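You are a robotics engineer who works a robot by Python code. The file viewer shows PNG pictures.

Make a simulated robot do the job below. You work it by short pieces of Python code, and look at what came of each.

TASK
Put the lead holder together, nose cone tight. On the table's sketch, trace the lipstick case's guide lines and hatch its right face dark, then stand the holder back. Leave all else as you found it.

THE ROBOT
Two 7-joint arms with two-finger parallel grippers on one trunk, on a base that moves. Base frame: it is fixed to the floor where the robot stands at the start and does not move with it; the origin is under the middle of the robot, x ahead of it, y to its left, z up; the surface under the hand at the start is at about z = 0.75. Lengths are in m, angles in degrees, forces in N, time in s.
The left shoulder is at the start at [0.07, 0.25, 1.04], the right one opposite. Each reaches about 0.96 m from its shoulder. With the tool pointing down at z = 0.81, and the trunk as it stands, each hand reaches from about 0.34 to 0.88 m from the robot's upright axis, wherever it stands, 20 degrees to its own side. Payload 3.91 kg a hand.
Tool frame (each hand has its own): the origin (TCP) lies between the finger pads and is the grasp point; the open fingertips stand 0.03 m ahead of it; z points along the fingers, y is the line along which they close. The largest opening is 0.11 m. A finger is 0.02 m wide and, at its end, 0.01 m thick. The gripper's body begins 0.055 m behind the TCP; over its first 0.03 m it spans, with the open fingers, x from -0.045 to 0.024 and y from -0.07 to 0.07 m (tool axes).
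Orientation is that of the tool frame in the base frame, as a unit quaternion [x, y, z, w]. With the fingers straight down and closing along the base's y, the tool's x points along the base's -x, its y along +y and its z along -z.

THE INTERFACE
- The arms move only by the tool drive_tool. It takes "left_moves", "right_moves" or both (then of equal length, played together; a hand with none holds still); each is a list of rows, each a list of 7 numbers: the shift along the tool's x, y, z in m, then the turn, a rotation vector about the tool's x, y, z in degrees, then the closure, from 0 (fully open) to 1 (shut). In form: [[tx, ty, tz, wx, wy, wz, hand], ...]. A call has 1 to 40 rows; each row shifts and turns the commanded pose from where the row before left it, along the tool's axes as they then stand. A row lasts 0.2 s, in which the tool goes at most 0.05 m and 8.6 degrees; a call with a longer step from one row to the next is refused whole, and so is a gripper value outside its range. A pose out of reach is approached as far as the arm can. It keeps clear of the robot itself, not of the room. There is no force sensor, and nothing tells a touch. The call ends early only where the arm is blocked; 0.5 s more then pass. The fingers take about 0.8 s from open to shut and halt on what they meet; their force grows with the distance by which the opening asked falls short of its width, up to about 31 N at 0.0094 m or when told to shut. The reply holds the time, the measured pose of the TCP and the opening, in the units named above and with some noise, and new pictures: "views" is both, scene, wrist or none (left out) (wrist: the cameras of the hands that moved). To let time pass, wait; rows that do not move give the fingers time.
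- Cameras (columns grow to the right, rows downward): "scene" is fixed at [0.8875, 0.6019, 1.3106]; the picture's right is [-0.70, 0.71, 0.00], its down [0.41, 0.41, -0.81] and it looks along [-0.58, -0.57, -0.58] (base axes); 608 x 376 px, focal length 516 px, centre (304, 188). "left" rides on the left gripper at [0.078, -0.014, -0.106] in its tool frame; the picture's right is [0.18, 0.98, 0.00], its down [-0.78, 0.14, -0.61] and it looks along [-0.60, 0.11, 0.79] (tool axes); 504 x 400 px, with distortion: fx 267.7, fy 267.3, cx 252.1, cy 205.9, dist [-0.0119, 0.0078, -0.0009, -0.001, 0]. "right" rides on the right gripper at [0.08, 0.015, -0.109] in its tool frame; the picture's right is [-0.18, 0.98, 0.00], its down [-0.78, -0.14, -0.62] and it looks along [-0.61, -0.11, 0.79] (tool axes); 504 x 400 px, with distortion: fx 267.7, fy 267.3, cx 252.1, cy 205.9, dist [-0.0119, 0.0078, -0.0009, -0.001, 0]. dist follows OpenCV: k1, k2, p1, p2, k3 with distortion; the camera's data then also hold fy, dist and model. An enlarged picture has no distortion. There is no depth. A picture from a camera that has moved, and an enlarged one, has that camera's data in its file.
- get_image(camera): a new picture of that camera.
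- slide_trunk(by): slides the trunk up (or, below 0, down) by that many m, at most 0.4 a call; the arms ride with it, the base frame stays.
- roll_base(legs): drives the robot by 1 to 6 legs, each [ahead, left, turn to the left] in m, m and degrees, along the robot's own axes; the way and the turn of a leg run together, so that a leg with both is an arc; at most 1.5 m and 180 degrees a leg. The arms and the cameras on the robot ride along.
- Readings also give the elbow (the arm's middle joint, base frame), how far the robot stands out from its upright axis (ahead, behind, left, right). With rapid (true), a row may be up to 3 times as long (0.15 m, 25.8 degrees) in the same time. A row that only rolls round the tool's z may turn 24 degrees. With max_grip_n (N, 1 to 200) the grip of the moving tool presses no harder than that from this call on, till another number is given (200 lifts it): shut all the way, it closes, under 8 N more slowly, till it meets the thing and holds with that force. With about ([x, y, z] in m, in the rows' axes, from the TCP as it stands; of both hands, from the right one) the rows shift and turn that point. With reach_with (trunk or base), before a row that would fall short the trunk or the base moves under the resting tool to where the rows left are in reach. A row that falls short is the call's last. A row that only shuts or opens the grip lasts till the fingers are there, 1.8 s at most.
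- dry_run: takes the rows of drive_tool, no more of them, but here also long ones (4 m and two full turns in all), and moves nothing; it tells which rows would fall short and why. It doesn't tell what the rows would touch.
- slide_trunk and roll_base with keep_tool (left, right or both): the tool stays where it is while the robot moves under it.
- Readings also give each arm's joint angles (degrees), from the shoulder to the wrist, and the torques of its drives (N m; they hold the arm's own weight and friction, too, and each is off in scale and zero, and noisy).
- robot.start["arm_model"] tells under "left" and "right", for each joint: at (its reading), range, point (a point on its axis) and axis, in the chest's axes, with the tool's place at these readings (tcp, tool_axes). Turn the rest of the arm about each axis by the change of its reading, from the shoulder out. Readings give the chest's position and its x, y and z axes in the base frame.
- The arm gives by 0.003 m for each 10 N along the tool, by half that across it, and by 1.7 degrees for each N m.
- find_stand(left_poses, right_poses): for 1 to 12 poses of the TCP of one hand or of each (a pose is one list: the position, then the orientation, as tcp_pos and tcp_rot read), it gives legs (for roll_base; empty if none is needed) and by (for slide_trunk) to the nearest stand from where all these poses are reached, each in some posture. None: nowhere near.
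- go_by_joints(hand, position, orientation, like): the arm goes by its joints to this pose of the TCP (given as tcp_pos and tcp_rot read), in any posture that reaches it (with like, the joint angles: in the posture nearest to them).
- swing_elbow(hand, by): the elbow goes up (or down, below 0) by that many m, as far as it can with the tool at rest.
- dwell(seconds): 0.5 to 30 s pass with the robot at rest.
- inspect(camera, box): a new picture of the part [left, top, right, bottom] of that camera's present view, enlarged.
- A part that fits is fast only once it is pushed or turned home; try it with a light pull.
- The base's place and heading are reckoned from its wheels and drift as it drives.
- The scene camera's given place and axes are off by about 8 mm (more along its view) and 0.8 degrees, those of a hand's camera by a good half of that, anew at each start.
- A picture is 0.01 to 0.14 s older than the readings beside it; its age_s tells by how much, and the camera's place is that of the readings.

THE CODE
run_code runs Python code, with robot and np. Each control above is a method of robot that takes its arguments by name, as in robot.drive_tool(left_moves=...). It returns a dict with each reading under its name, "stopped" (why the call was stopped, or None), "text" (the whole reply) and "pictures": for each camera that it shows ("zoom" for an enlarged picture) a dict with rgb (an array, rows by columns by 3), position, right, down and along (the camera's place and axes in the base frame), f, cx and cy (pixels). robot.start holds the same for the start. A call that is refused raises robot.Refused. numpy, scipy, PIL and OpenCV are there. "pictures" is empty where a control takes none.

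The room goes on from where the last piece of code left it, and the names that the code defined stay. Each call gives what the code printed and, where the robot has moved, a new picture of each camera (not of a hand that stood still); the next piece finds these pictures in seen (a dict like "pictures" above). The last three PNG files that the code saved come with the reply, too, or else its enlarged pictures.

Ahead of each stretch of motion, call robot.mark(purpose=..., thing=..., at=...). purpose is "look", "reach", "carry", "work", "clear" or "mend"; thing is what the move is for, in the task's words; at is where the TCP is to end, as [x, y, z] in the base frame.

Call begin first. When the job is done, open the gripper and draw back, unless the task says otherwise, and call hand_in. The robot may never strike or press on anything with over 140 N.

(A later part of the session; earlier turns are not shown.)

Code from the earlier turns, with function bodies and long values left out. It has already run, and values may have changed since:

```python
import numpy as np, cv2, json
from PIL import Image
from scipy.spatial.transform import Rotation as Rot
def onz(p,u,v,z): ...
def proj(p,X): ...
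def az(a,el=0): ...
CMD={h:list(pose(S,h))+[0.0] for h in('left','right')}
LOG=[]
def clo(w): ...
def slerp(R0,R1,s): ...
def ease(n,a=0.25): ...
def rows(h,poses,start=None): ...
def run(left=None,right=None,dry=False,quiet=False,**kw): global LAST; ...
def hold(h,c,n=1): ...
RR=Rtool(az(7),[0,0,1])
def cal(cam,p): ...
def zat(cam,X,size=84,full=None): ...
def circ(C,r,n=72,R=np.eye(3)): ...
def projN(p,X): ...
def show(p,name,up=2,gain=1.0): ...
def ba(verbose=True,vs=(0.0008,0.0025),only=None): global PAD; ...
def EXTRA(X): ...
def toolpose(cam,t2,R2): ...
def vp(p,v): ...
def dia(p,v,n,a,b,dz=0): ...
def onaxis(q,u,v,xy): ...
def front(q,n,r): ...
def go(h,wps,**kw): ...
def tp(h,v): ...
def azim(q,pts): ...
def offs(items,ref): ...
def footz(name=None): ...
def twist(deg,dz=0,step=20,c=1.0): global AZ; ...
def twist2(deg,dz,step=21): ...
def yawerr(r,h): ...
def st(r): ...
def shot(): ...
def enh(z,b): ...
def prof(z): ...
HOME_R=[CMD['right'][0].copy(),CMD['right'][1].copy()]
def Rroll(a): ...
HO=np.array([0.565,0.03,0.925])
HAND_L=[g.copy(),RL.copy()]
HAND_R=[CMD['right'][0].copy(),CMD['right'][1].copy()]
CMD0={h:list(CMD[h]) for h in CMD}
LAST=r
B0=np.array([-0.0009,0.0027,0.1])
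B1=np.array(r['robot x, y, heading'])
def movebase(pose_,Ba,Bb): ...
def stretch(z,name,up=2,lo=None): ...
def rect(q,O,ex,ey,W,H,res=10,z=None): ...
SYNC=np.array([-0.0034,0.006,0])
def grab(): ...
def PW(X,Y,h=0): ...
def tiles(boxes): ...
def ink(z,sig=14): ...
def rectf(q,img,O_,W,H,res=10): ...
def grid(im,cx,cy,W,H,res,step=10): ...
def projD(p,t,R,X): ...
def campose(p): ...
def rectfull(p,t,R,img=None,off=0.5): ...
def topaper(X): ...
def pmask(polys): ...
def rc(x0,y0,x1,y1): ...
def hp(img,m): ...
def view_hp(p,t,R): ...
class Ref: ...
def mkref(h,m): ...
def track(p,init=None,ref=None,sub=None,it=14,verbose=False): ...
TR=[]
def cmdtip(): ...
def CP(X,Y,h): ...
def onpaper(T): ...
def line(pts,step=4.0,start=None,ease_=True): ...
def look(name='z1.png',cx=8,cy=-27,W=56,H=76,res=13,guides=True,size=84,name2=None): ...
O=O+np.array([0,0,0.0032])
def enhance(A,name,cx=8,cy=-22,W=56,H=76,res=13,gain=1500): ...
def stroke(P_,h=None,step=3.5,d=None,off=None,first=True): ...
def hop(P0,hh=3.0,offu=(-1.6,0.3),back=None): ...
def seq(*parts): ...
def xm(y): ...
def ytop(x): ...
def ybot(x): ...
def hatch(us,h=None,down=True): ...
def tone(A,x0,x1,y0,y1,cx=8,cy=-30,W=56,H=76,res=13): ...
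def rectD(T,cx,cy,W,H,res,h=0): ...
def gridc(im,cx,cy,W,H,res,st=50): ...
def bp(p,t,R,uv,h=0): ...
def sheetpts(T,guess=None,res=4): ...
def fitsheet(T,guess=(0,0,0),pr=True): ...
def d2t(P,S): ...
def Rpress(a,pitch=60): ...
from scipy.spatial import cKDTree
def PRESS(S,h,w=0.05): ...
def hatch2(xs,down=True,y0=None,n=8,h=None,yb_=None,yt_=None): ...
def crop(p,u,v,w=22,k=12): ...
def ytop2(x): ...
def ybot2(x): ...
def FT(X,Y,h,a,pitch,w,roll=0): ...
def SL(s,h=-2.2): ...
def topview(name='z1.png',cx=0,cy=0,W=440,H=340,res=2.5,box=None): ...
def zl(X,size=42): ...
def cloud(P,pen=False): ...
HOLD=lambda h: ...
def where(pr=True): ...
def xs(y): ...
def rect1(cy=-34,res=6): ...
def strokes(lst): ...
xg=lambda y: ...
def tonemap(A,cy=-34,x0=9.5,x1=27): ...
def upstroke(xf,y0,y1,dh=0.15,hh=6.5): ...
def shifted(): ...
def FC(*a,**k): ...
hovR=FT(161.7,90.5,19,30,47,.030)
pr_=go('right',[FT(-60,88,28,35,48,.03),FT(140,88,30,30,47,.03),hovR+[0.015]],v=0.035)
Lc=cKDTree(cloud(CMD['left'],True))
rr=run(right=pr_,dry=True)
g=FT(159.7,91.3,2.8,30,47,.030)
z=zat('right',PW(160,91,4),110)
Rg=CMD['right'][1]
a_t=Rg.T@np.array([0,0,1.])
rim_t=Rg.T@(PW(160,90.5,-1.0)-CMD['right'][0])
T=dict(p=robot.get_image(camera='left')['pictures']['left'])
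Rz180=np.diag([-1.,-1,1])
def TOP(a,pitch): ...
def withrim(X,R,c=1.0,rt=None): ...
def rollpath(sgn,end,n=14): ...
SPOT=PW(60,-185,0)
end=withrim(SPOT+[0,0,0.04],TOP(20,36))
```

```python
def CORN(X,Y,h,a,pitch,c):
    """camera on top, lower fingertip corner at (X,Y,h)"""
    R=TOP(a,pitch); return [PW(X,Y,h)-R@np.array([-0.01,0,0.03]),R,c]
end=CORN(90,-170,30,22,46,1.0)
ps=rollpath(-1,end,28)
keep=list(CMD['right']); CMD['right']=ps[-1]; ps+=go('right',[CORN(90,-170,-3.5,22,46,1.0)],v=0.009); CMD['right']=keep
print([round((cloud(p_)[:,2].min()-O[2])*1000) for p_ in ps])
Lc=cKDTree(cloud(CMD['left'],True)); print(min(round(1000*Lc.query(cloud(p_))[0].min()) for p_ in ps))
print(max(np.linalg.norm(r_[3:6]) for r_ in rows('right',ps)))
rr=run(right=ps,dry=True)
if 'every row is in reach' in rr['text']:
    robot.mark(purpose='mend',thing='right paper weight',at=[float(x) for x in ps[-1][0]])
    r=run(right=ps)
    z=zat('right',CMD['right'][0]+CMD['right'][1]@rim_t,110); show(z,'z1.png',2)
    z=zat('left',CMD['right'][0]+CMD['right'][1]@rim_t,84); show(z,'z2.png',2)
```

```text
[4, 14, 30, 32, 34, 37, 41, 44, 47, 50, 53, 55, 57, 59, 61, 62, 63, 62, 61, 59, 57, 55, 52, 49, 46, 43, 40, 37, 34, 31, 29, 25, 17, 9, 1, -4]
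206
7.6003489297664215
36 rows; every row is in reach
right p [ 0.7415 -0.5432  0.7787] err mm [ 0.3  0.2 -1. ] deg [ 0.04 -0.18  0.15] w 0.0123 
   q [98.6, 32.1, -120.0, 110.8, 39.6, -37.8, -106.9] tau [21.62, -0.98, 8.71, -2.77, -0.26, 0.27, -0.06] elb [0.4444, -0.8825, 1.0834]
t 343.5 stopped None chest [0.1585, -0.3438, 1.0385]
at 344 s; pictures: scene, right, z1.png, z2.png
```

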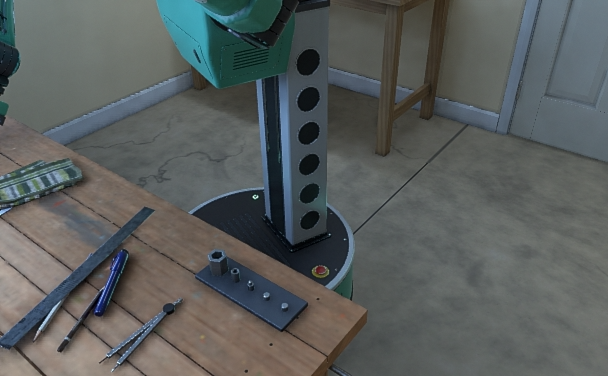

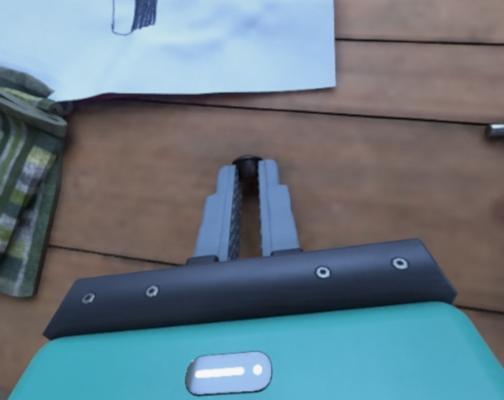

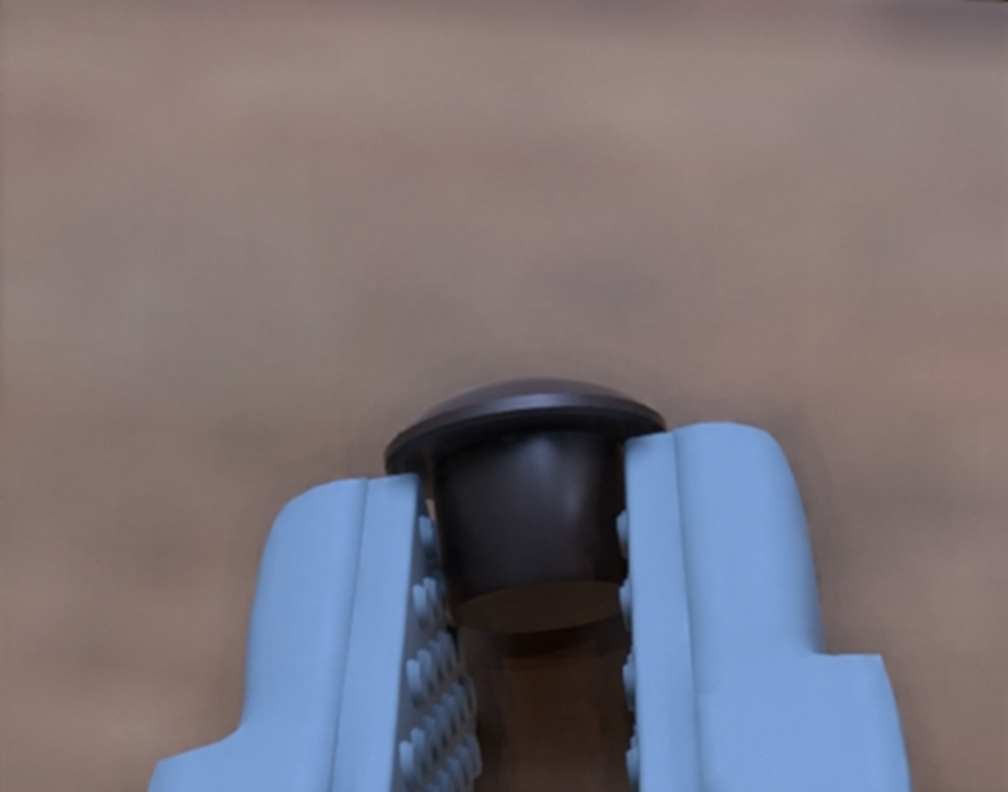

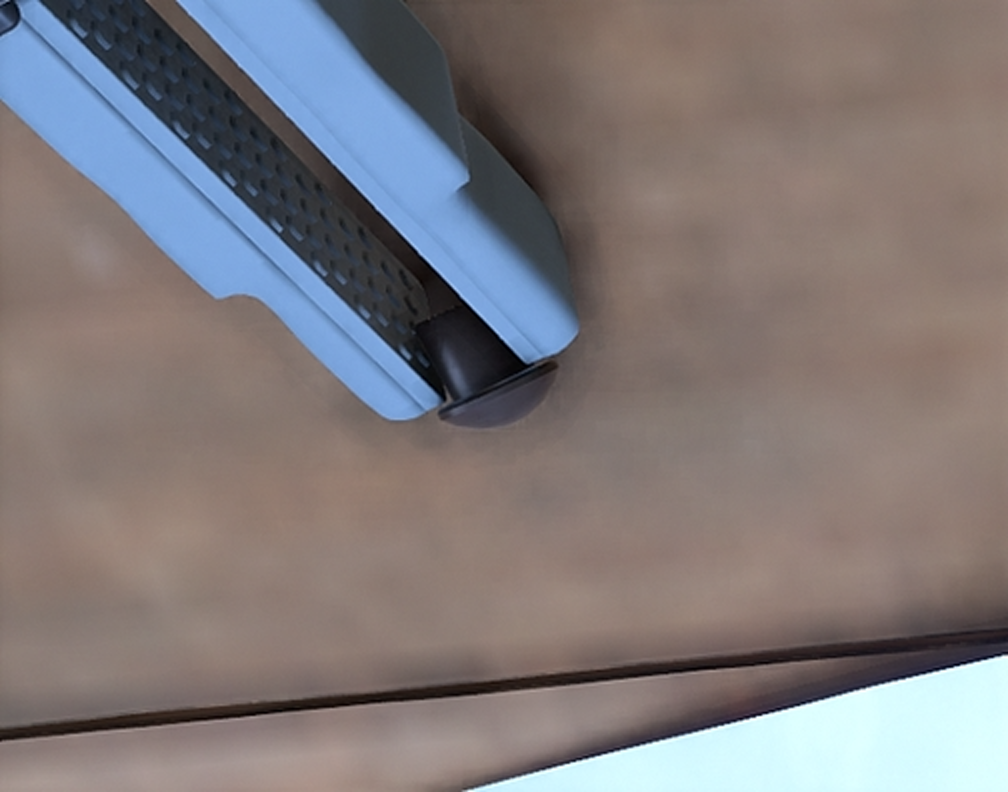

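```python
r=run(right=[CORN(90,-170,-5,22,46,1.0),CORN(90,-170,-5,22,46,clo(0.017)),CORN(90,-170,-5,22,46,clo(0.017)),CORN(90,-170,-5,22,46,clo(0.028))])
z=zat('right',PW(89,-158,2),110); show(z,'z1.png',2)
z=zat('left',PW(89,-158,2),84); show(z,'z2.png',2)
```

```text
right p [ 0.7406 -0.5453  0.7779] err mm [-0.6 -1.9 -0.3] deg [ 0.11 -0.28  0.04] w 0.0278 
   q [98.5, 32.1, -119.9, 110.8, 39.4, -37.9, -106.7] tau [19.98, -3.03, 7.57, -1.3, 0.15, 0.84, -0.13] elb [0.4438, -0.8792, 1.0809]
t 344.8 stopped None chest [0.158, -0.3441, 1.0386]
at 345 s; pictures: scene, right, z1.png, z2.png
```

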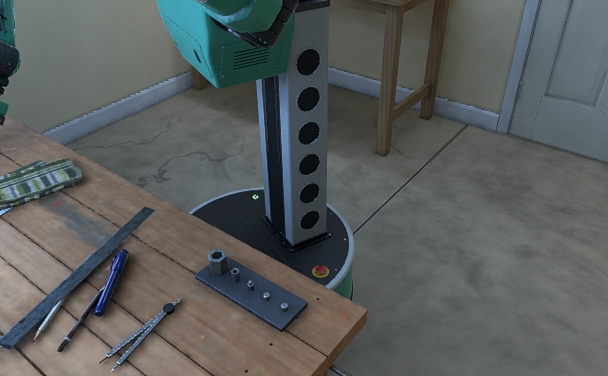

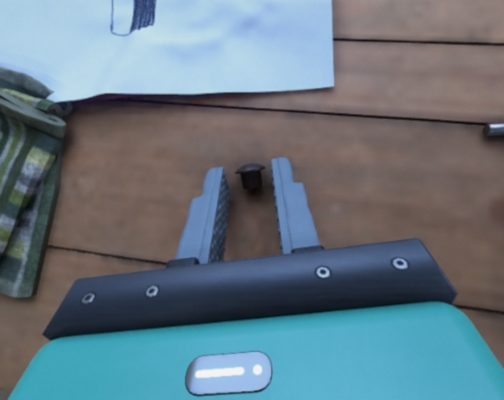

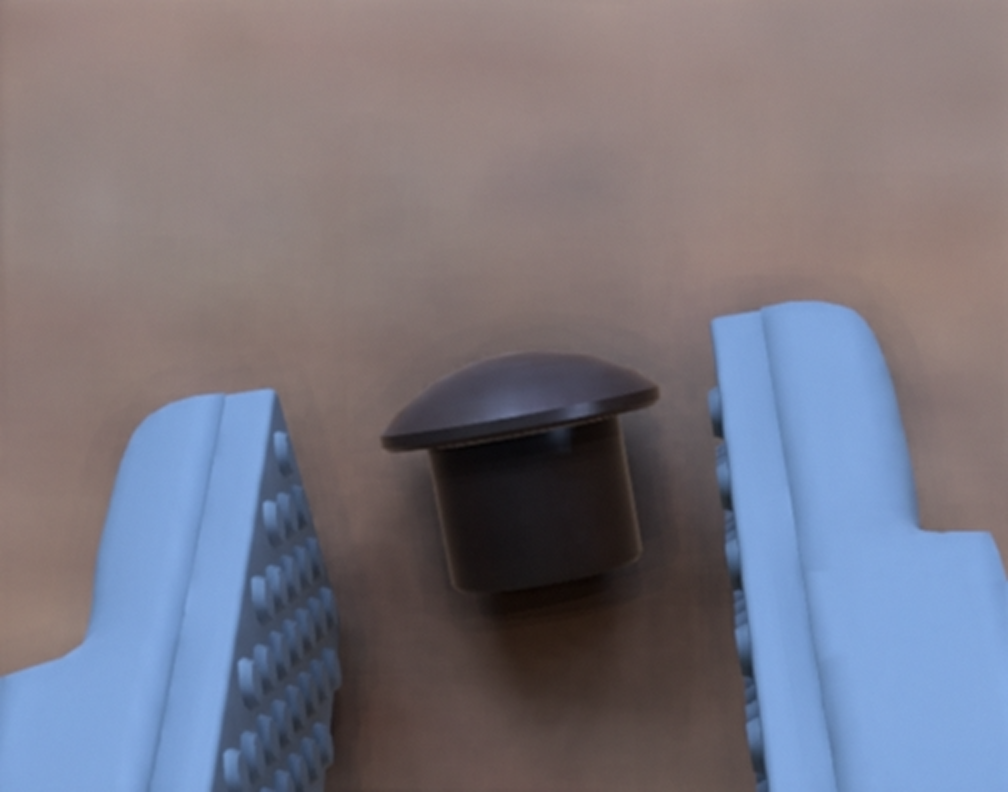

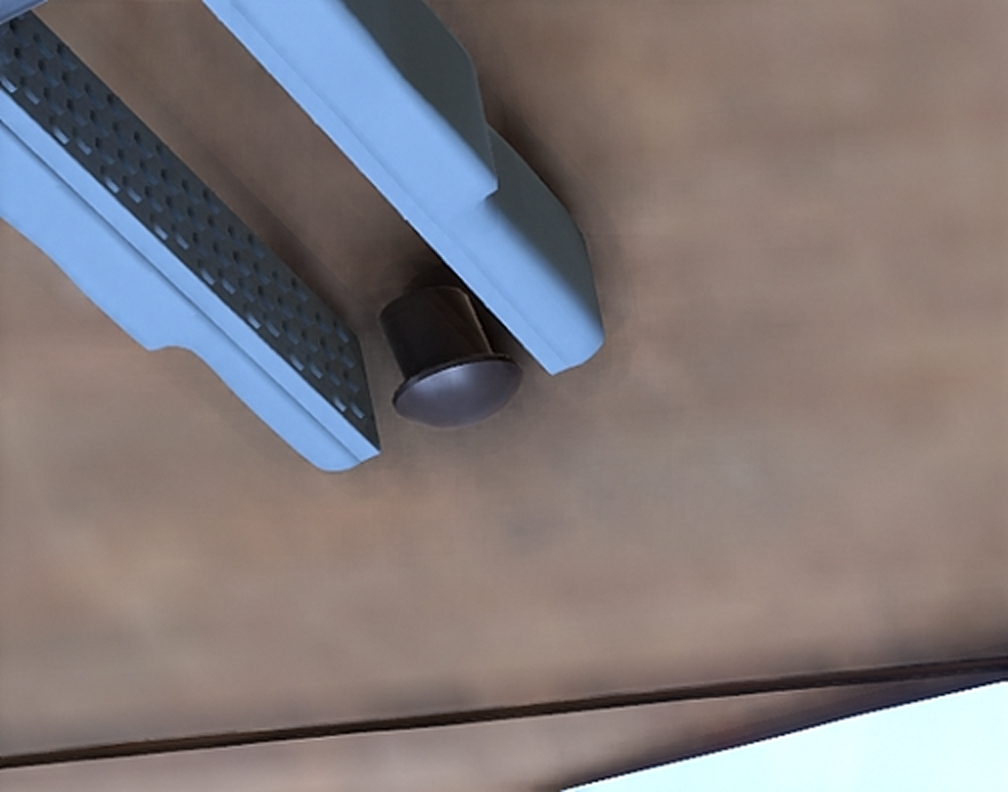

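```python
q=cal('right',zat('right',PW(89,-158,2),110))
RIM=onz(q,260,209.5,O[2]+0.0031); print(topaper(RIM).round(1), CMD['right'][1].T@(RIM-CMD['right'][0]))
rt0=CMD['right'][1].T@(RIM-CMD['right'][0]); rt1=np.array([-0.005,0,0.0238])
ps=[]
for s in ease(10,0.25):
    R=TOP(22,46+56*s); rt=rt0*(1-s)+rt1*s; ps.append([RIM-R@rt+[0,0,0.004*np.sin(np.pi*s)+0.002*s],R,clo(0.031)])
low=lambda P:min(topaper(P[0]+P[1]@np.array([x,0,.03]))[2] for x in(-.01,.01))
print([round(low(p_),1) for p_ in ps])
Lc=cKDTree(cloud(CMD['left'],True)); print(min(round(1000*Lc.query(cloud(p_))[0].min()) for p_ in ps))
rr=run(right=ps,dry=True)
if 'every row is in reach' in rr['text']:
    robot.mark(purpose='mend',thing='right paper weight',at=[float(x) for x in ps[-1][0]])
    r=run(right=ps)
    z=zat('right',RIM,110); show(z,'z1.png',2); q=cal('right',z); print(2*np.array(proj(q,RIM)))
    z=zat('left',RIM,84); show(z,'z2.png',2)
```

```text
[  90.3 -159.9    3.1] [0.0028 0.0013 0.0311]
[np.float64(-4.1), np.float64(-1.8), np.float64(0.5), np.float64(2.2), np.float64(3.2), np.float64(3.4), np.float64(2.9), np.float64(0.2), np.float64(-2.9), np.float64(-4.1)]
138
10 rows; every row is in reach
right p [ 0.7726 -0.5312  0.7838] err mm [-0.2  0.9  1.8] deg [ 0.12 -0.04  0.02] w 0.0304 
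   q [100.5, 7.3, -119.5, 70.1, 114.7, -79.1, -161.6] tau [27.43, -0.21, 7.67, -4.82, 0.16, 0.01, -0.02] elb [0.5348, -0.7329, 1.1009]
t 347.3 stopped None chest [0.1584, -0.3436, 1.0401]
[503.4848 395.3757]
at 347 s; pictures: scene, right, z1.png, z2.png
```

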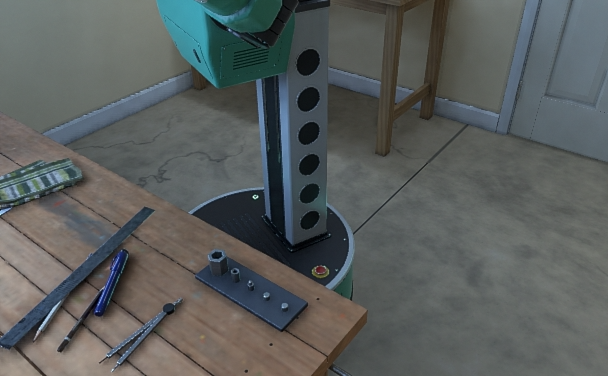

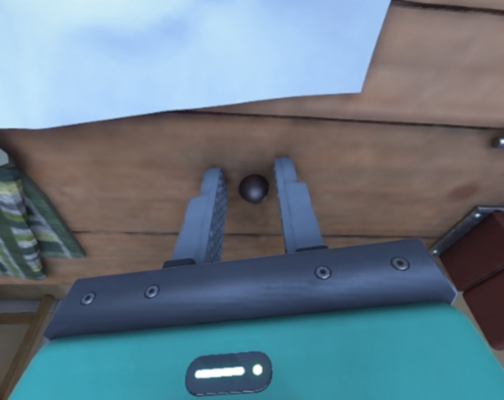

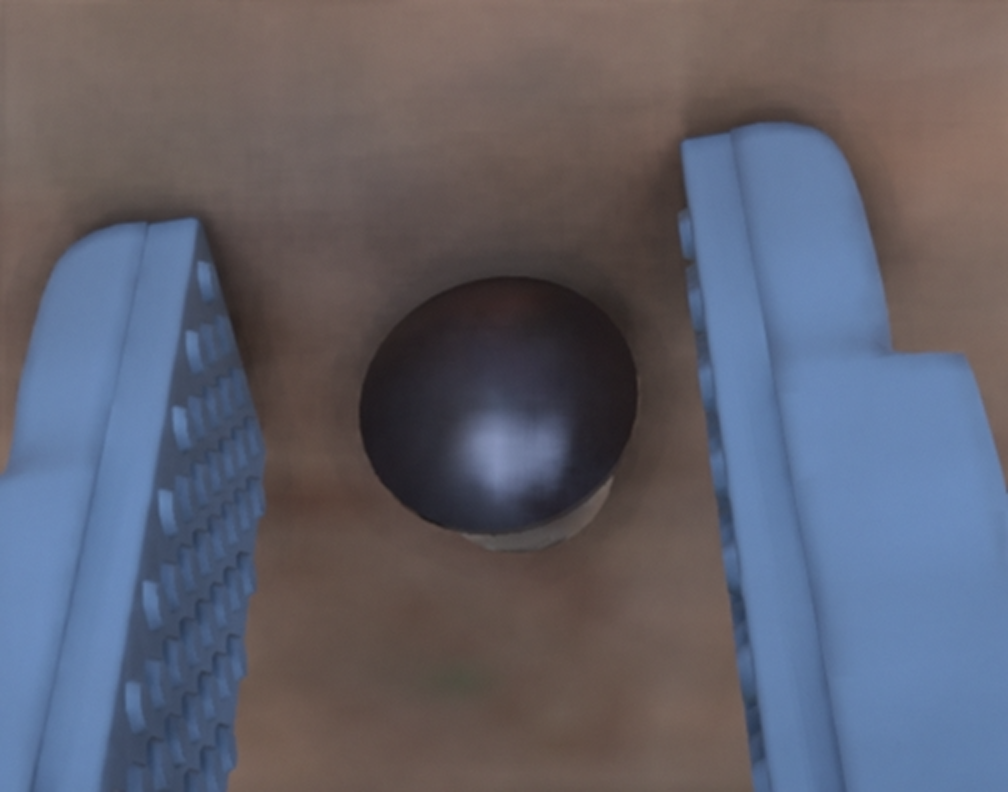

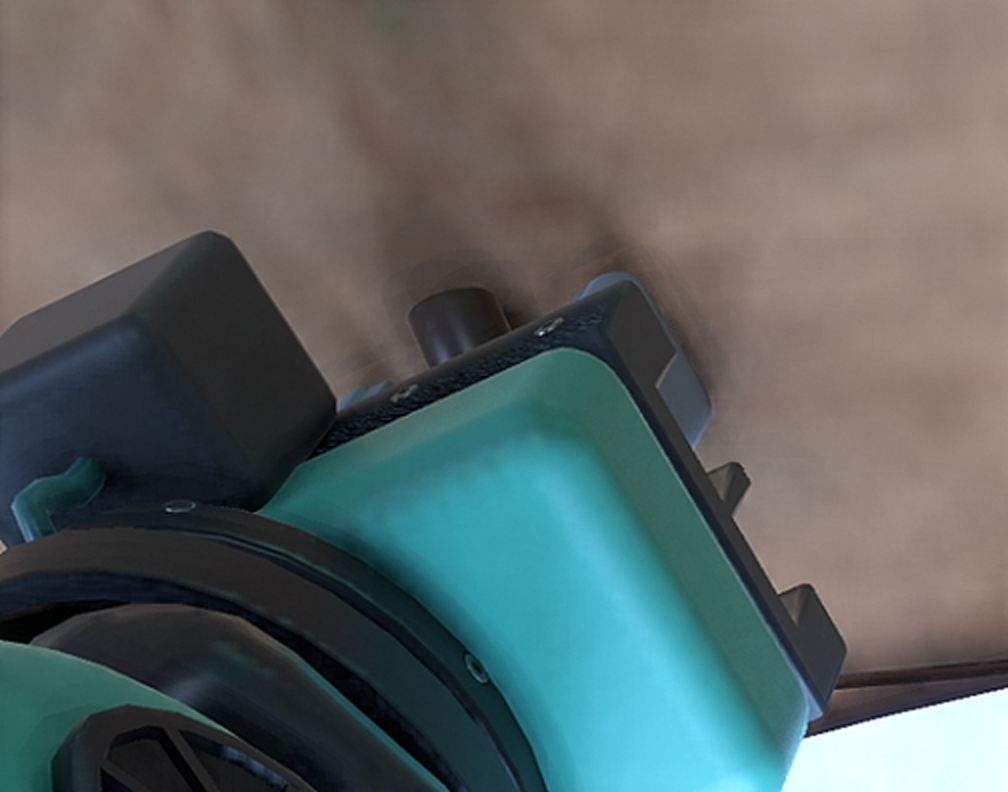

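```python
P=CMD['right']; d_=az(22)
g=[P[0]+[0,0,-0.0025]-0.0015*d_+0.0008*P[1][:,1],P[1],P[2]]
r=run(right=[g,g],quiet=True)
r=run(right=hold('right',1.0),max_grip_n=10)
z=zat('right',RIM,110); show(z,'z1.png',2); qz=z
```

```text
right p [ 0.7714 -0.5327  0.7803] err mm [-0.3  0.7  0.8] deg [ 0.06 -0.29  0.15] w 0.0181 
   q [100.4, 7.6, -119.4, 70.3, 114.2, -78.8, -161.6] tau [22.54, -0.49, 6.09, -4.55, 0.35, -0.18, -0.08] elb [0.5304, -0.7363, 1.1052]
t 349.1 stopped None chest [0.158, -0.3434, 1.0402]
at 349 s; pictures: scene, right, z1.png
```

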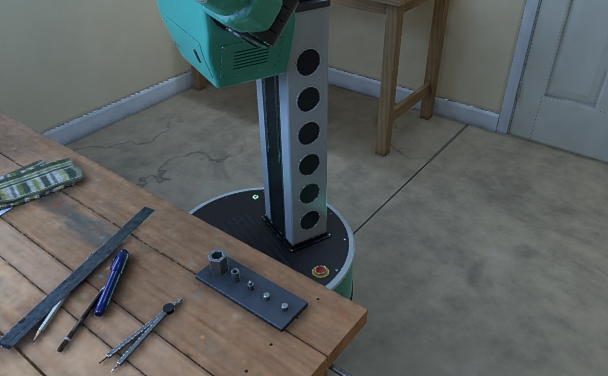

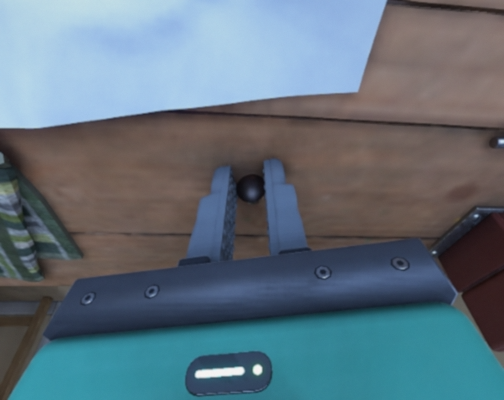

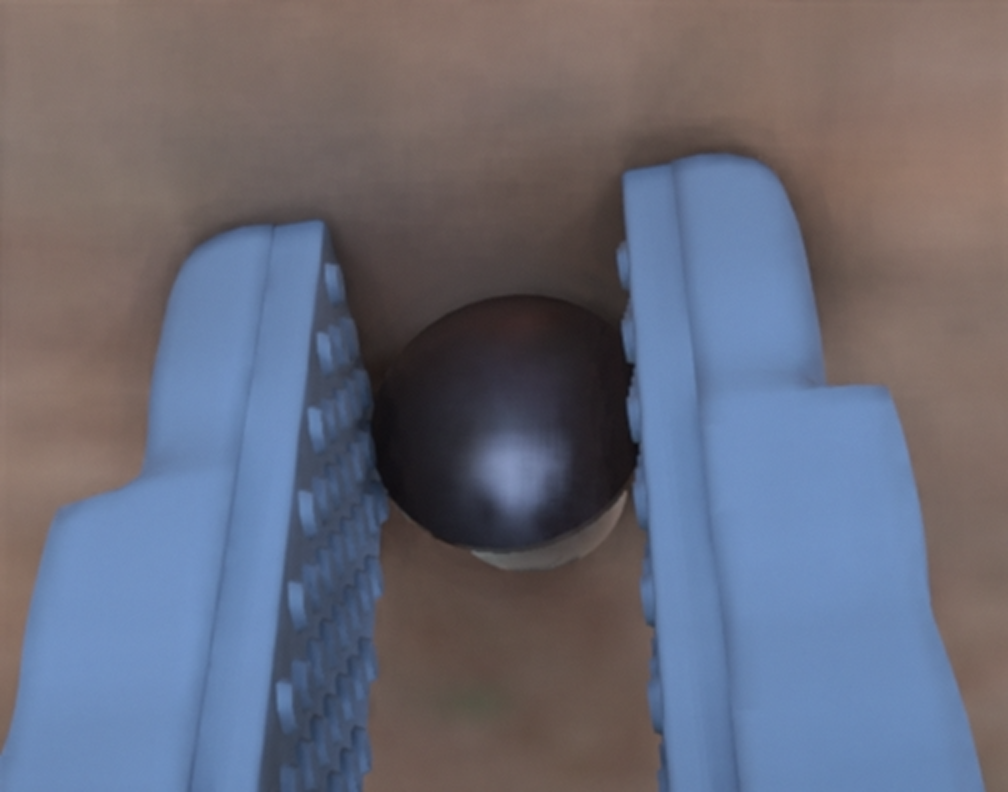

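```python
q=cal('right',qz); RIM2=onz(q,256,211.5,O[2]+0.0031)
Rm=Rot.from_quat(LAST['right_tcp_rot']).as_matrix(); rt2=Rm.T@(RIM2-np.array(LAST['right_tcp_pos'])); print(rt2)
def WP(X,Y,h,pitch,c=1.0): R=TOP(22,pitch); return [PW(X,Y,h)-R@rt2,R,c]
x0,y0=topaper(RIM2)[:2]
ps=go('right',[WP(x0,y0+4,45,95)+[0.018],WP(128,50,58,40),WP(134.5,88.5,30,30)+[0.02],WP(134.5,88.5,12.5,30)+[0.007]],v=0.03,wv=6)
print([round((cloud(p_)[:,2].min()-O[2])*1000) for p_ in ps])
print(min(round(1000*Lc.query(cloud(p_))[0].min()) for p_ in ps))
rr=run(right=ps,dry=True)
if 'every row is in reach' in rr['text']:
    robot.mark(purpose='mend',thing='right paper weight',at=[float(x) for x in ps[-1][0]])
    r=run(right=ps)
    z=zat('right',PW(134.5,88.5,8),110); show(z,'z1.png',2)
    z=zat('left',PW(134.5,88.5,8),84); show(z,'z2.png',2)
```

```text
[-0.0063  0.      0.0243]
[-4, 3, 15, 30, 39, 40, 40, 40, 41, 43, 44, 46, 48, 50, 40, 29, 20, 14, 9, 7, 6]
132
21 rows; every row is in reach
right p [ 0.9967 -0.5188  0.7853] err mm [-1.4 -1.9  0.5] deg [-0.04 -0.13 -0.21] w 0.0181 
   q [86.1, 9.1, -111.7, 55.7, 59.1, -12.5, -135.5] tau [28.51, -1.07, 8.39, -4.63, -0.11, 0.7, -0.09] elb [0.531, -0.7439, 1.0101]
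t 354.1 stopped None chest [0.1586, -0.3427, 1.0455]
at 354 s; pictures: scene, right, z1.png, z2.png
```

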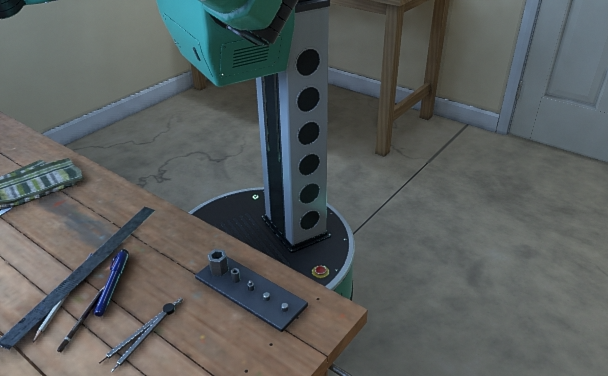

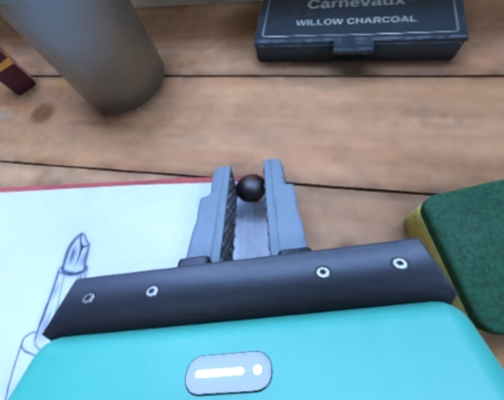

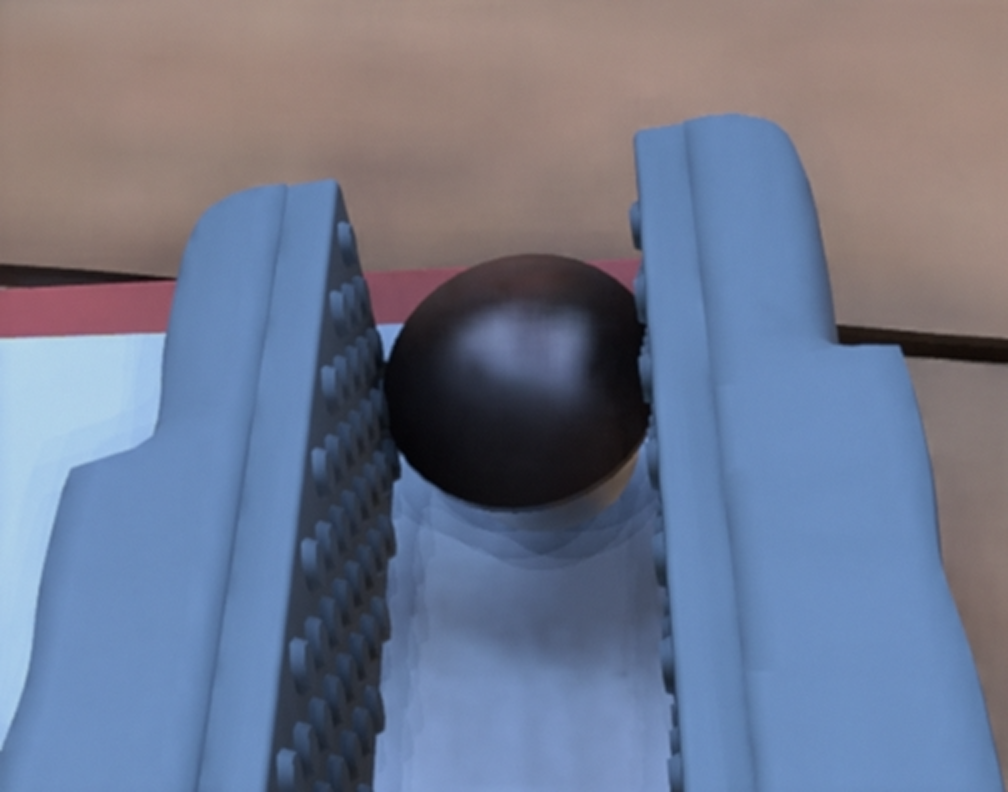

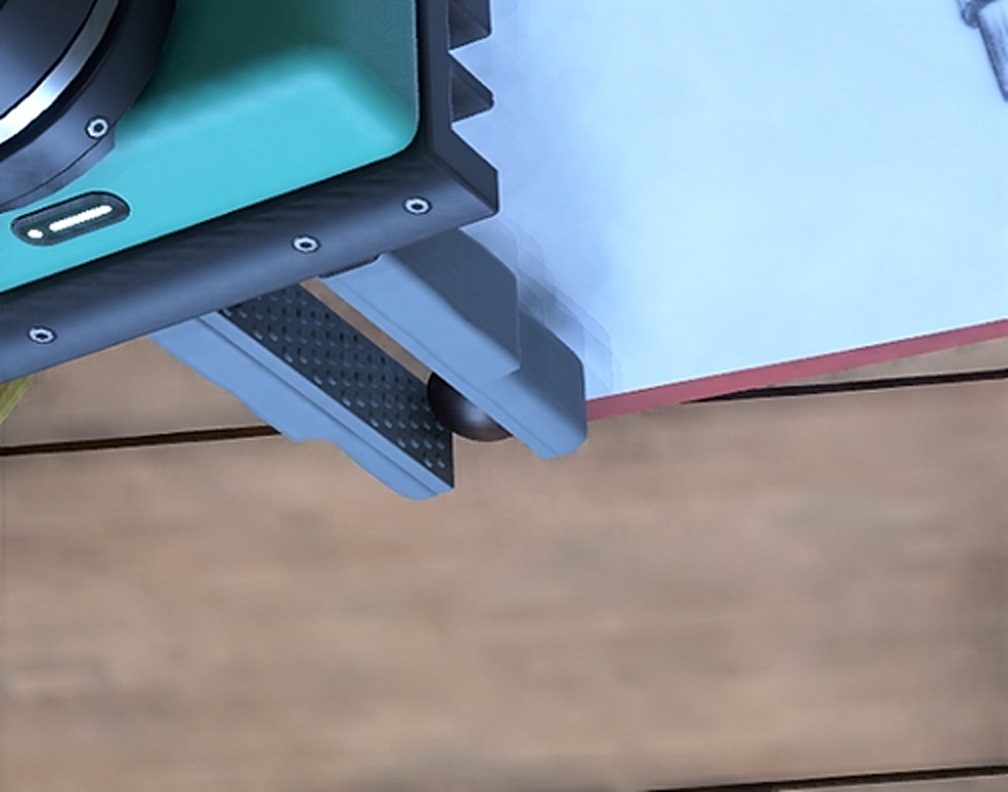

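```python
q=cal('right',zat('right',PW(134.5,88.5,8),110))
far=topaper(onz(q,190,162,O[2]-0.002)); c=topaper(onz(q,261.5,191.5,O[2]+0.013)); 
qf=cal('right',robot.get_image(camera='right')['pictures']['right'])
print(far.round(1),c.round(1),topaper(onz(q,334,350,O[2]-0.002)).round(1))
dy=np.clip(far[1]-10.5-c[1],-3,3); print(dy)
r=run(right=[WP(134.5,88.5+dy,10.5,30),WP(134.5,88.5+dy,8.6,30),WP(134.5,88.5+dy,8.2,30)],quiet=True)
print(r['right_joint torques'],r['right_tcp_pos'],CMD['right'][0])
robot.mark(purpose='clear',thing='right paper weight',at=[float(x) for x in WP(134.5,80,35,32)[0]])
r=run(right=hold('right',clo(0.032))+[WP(134.5,88.5+dy-k*0.25,8.2+k,30,clo(0.032)) for k in (3,10,19,26)])
z=zat('right',PW(134.5,88.5,8),130); show(z,'z1.png',2)
```

```text
[123.1  99.7  -2. ] [136.7  87.1  13. ] [145.  69.  -2.]
2.142835525483406
[28.65, -0.41, 8.56, -3.89, -0.11, 0.76, -0.05] [0.9993, -0.5177, 0.7814] [ 1.0001 -0.5163  0.7805]
right p [ 0.9947 -0.519   0.8071] err mm [ 0.8 -0.9  0.6] deg [0.05 0.14 0.  ] w 0.0323 
   q [88.5, 10.1, -111.9, 58.4, 60.0, -13.9, -135.0] tau [28.69, -1.37, 8.09, -5.05, -0.05, 0.75, -0.05] elb [0.5287, -0.7479, 1.0258]
t 356.7 stopped None chest [0.1586, -0.3427, 1.0455]
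at 357 s; pictures: scene, right, z1.png
```

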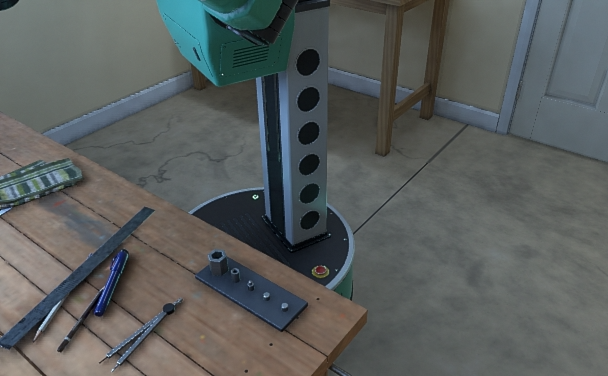

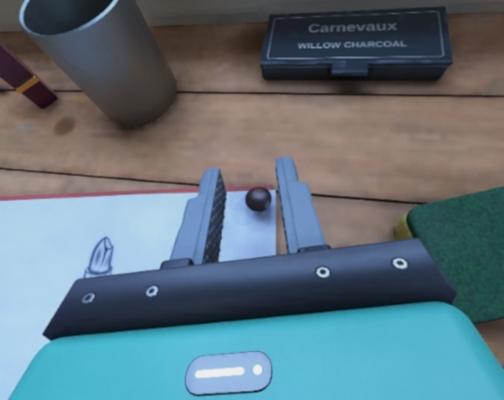

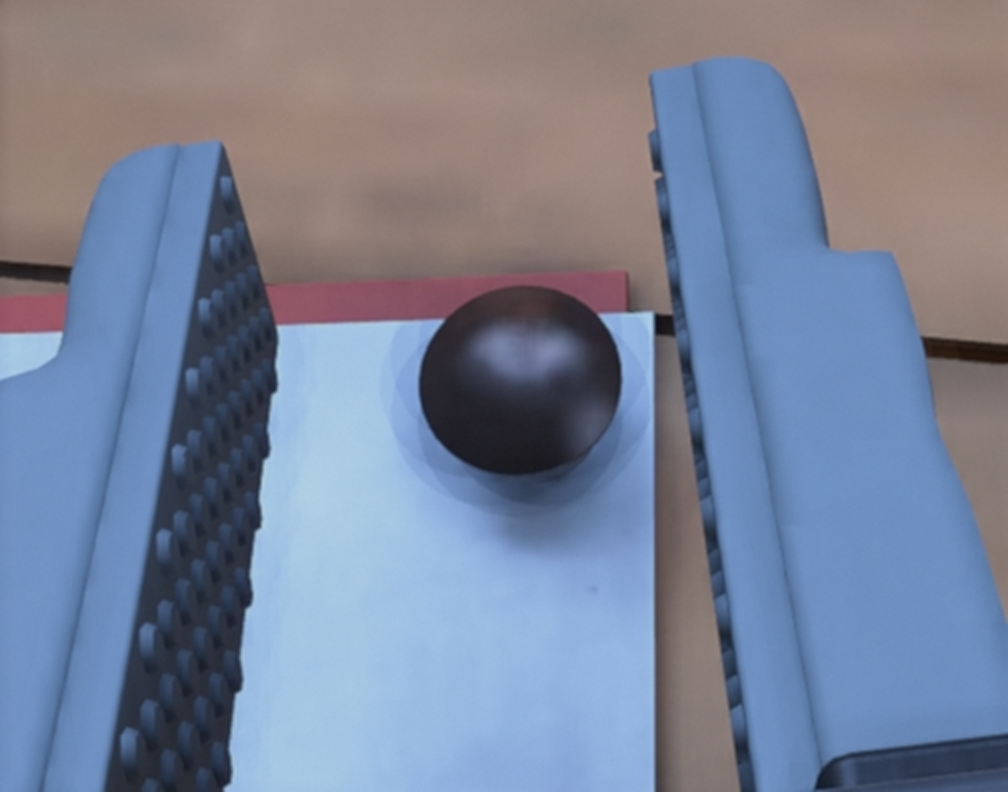

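```python
print('SYNC',SYNC,'B0',B0,'B1',B1); print('CMD0',CMD0); print('HAND_L',HAND_L,'\nHAND_R',HAND_R,'\nHO',HO,'\nHOME_R',HOME_R); print(RR)
print(movebase(CMD0['right'],B0,B1))
for L,c in LOG:
    if 84<L['time_s']<112: print(L['time_s'],c['left'][0].round(4),round(c['left'][2],2),c['right'][0].round(4),round(c['right'][2],2),L['right_tcp_pos'],L['left_tcp_pos'],L['right_gripper_width'],L['left_gripper_width'])
```

```text
SYNC [-0.0034  0.006   0.    ] B0 [-0.0009  0.0027  0.1   ] B1 [  0.1566  -0.3446 -14.4   ]
CMD0 {'left': [array([0.67 , 0.125, 0.965]), array([[-0.9925, -0.1219,  0.    ],
       [-0.1219,  0.9925,  0.    ],
       [ 0.    ,  0.    , -1.    ]]), 1.0], 'right': [array([0.5005, 0.0221, 0.925 ]), array([[ 0.    , -0.1219,  0.9925],
       [-0.    ,  0.9925,  0.1219],
       [-1.    , -0.    ,  0.    ]]), 0.7090909090909091]}
HAND_L [array([0.571 , 0.0288, 0.9698]), array([[-0.9925, -0.1219,  0.    ],
       [-0.1219,  0.9925,  0.    ],
       [ 0.    ,  0.    , -1.    ]])] 
HAND_R [array([0.565, 0.03 , 0.925]), array([[ 0.    , -0.1219,  0.9925],
       [-0.    ,  0.9925,  0.1219],
       [-1.    , -0.    ,  0.    ]])] 
HO [0.565 0.03  0.925] 
HOME_R [array([0.5801, 0.1105, 0.8222]), array([[ 0.    ,  0.1219,  0.9925],
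       [ 0.    , -0.9925,  0.1219],
       [ 1.    ,  0.    ,  0.    ]])]
[[ 0.      0.1219  0.9925]
 [ 0.     -0.9925  0.1219]
 [ 1.      0.      0.    ]]
[array([ 0.6469, -0.4514,  0.925 ]), array([[-0.    ,  0.1305,  0.9914],
       [-0.    ,  0.9914, -0.1305],
       [-1.    , -0.    ,  0.    ]]), 0.7090909090909091]
84.9 [0.5878 0.11   0.8955] 1.0 [0.5801 0.1105 0.8222] 1.0 [0.5791, 0.1096, 0.8223] [0.5886, 0.1112, 0.8975] 0.0139 0.0155
85.7 [0.5878 0.11   0.8955] 1.0 [0.5801 0.1105 0.8222] 1.0 [0.5795, 0.1096, 0.8223] [0.5884, 0.1115, 0.8975] 0.0139 0.0148
86.5 [0.5878 0.11   0.8955] 1.0 [0.5801 0.1105 0.8222] 1.0 [0.5803, 0.1109, 0.8216] [0.5882, 0.1098, 0.8958] 0.0139 0.0148
87.6 [0.5878 0.11   0.8955] 1.0 [0.5801 0.1105 0.8222] 1.0 [0.5805, 0.1107, 0.8216] [0.5887, 0.1102, 0.8957] 0.0139 0.0148
88.4 [0.5878 0.11   0.8955] 1.0 [0.5801 0.1105 0.8222] 1.0 [0.5804, 0.1104, 0.8216] [0.5882, 0.1097, 0.8953] 0.0139 0.0148
89.1 [0.5878 0.11   0.8955] 1.0 [0.5801 0.1105 0.8222] 1.0 [0.5799, 0.1099, 0.8226] [0.5879, 0.1097, 0.8953] 0.0139 0.0148
89.8 [0.5878 0.11   0.8955] 1.0 [0.5801 0.1105 0.8222] 1.0 [0.5797, 0.1099, 0.8226] [0.5878, 0.1099, 0.8953] 0.0139 0.0148
90.5 [0.5878 0.11   0.8955] 1.0 [0.5801 0.1105 0.8222] 1.0 [0.5795, 0.1101, 0.8226] [0.5875, 0.1125, 0.8956] 0.0139 0.0149
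91.3 [0.5878 0.11   0.8955] 1.0 [0.5801 0.1105 0.8222] 1.0 [0.5794, 0.1101, 0.8226] [0.5878, 0.112, 0.8956] 0.0139 0.0153
92.2 [0.5878 0.11   0.8955] 1.0 [0.5801 0.1105 0.8222] 1.0 [0.5794, 0.1102, 0.8226] [0.5878, 0.1099, 0.8951] 0.0139 0.0158
93.0 [0.5878 0.11   0.8955] 1.0 [0.5801 0.1105 0.8222] 1.0 [0.5785, 0.1104, 0.8213] [0.5872, 0.1088, 0.8967] 0.0139 0.0159
93.5 [0.5878 0.11   0.8955] 0.71 [0.5801 0.1105 0.8222] 1.0 [0.5787, 0.1106, 0.8214] [0.5874, 0.1089, 0.8967] 0.0139 0.0317
96.8 [0.5878 0.11   0.919 ] 0.98 [0.5801 0.1105 0.8222] 1.0 [0.5785, 0.1104, 0.8213] [0.5875, 0.109, 0.9187] 0.0139 0.0047
97.6 [0.5878 0.11   0.922 ] 0.98 [0.5801 0.1105 0.8222] 1.0 [0.5797, 0.1111, 0.8218] [0.5872, 0.1092, 0.9196] 0.0139 0.0047
98.3 [0.5878 0.11   0.92  ] 0.71 [0.5801 0.1105 0.8222] 1.0 [0.5806, 0.11, 0.8223] [0.5878, 0.109, 0.9212] 0.0139 0.0318
103.9 [0.58 0.17 1.05] 0.71 [0.565 0.03  0.925] 1.0 [0.5651, 0.0279, 0.925] [0.5786, 0.1691, 1.0489] 0.0139 0.0318
107.0 [0.5716 0.0298 0.9718] 0.71 [0.565 0.03  0.925] 1.0 [0.5651, 0.0276, 0.9247] [0.5738, 0.0301, 0.9707] 0.0139 0.0318
108.0 [0.571  0.0288 0.9698] 1.0 [0.565 0.03  0.925] 1.0 [0.5649, 0.0276, 0.9247] [0.5715, 0.0294, 0.9719] 0.0139 0.0143
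109.5 [0.571  0.0288 0.9698] 1.0 [0.565 0.03  0.925] 0.71 [0.5638, 0.0281, 0.9236] [0.5714, 0.0293, 0.9718] 0.0325 0.0143
111.7 [0.67  0.125 0.965] 1.0 [0.5005 0.0221 0.925 ] 0.71 [0.4977, 0.0221, 0.9255] [0.6702, 0.1257, 0.9646] 0.0325 0.0143
at 357 s; pictures: none, as the robot has not moved
```

```python
def atB1(P,c): Q=movebase([P[0],P[1]],B0,B1); return [Q[0]+SYNC,Q[1],c]
park=atB1(CMD0['right'],clo(0.032)); hl=atB1(HAND_L,1.0)
p0,R0,c0=CMD['right']; n=30; pr_=[]
for s in ease(n,0.2):
    p=p0*(1-s)+park[0]*s; u=min(1,s/0.35); p[2]=p0[2]+(park[0][2]-p0[2])*np.sin(np.pi/2*u)
    p[1]-=0.04*np.sin(np.pi*s)
    pr_.append([p,slerp(R0,park[1]@Rz180,s)@Rot.from_euler('z',180*s,degrees=True).as_matrix(),clo(0.032)])
pl_=go('left',[[hl[0]+[0.035,0.03,0.075],hl[1],1.0],hl+[0.02]],v=0.035)
pl=hold('left',1.0,n-len(pl_)+5)+pl_
m=len(pl); print([round(1000*cKDTree(cloud(pl[i],True)).query(cloud(pr_[min(i,n-1)]))[0].min()) for i in range(m)])
print([round((cloud(p_)[:,2].min()-O[2])*1000) for p_ in pr_])
print(max(np.linalg.norm(r_[3:6]) for r_ in rows('right',pr_)),m)
rr=run(left=pl,right=pr_,dry=True)
```

```text
[233, 232, 226, 215, 205, 198, 189, 179, 172, 168, 165, 164, 165, 166, 168, 172, 177, 181, 184, 188, 193, 197, 201, 191, 164, 132, 103, 80, 65, 60, 53, 46, 40, 33, 30]
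[30, 37, 48, 62, 75, 85, 94, 102, 107, 110, 111, 110, 111, 112, 115, 114, 110, 106, 99, 86, 75, 66, 58, 53, 49, 48, 48, 49, 50, 50]
7.488557869619139 35
35 rows; every row is in reach
at 357 s; pictures: scene
```

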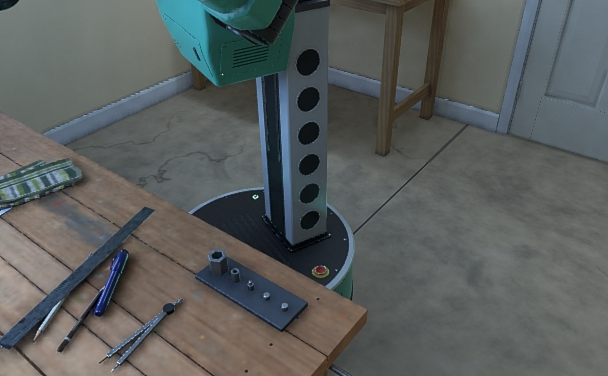

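```python
robot.mark(purpose='carry',thing='lead holder',at=[float(x) for x in hl[0]])
r=run(left=pl,right=pr_)
print(r['trunk travel left (down, up)'],r['stands out'])
z=robot.inspect(camera='left',box=[90,40,420,302])['pictures']['zoom']; show(z,'z1.png',2)
z=robot.inspect(camera='right',box=[60,40,460,357])['pictures']['zoom']; show(z,'z2.png',2)
```

```text
left p [ 0.7128 -0.4564  0.9698] err mm [-0.6  0.1  0. ] deg [-0.11  0.01  0.28] w 0.0143 
   q [113.5, 19.9, -103.5, 93.6, 111.6, -83.8, 77.2] tau [24.74, 0.16, 10.17, -3.4, 0.14, -0.09, -0.04] elb [0.6557, -0.0897, 1.1952]
right p [ 0.6421 -0.4463  0.9243] err mm [-1.4 -0.9 -0.7] deg [-0.17 -0.07  0.2 ] w 0.0323 
   q [9.2, -5.1, -47.1, 130.0, -46.8, -62.2, 30.3] tau [8.84, -7.52, 1.21, 3.83, -0.38, 1.07, 0.01] elb [0.2476, -0.5715, 0.6555]
t 364.6 stopped None chest [0.1574, -0.3425, 1.0443]
[-0.48, 0.46] [0.62, 0.29, 0.442, 0.314]
at 365 s; pictures: scene, right, left, z1.png, z2.png
```

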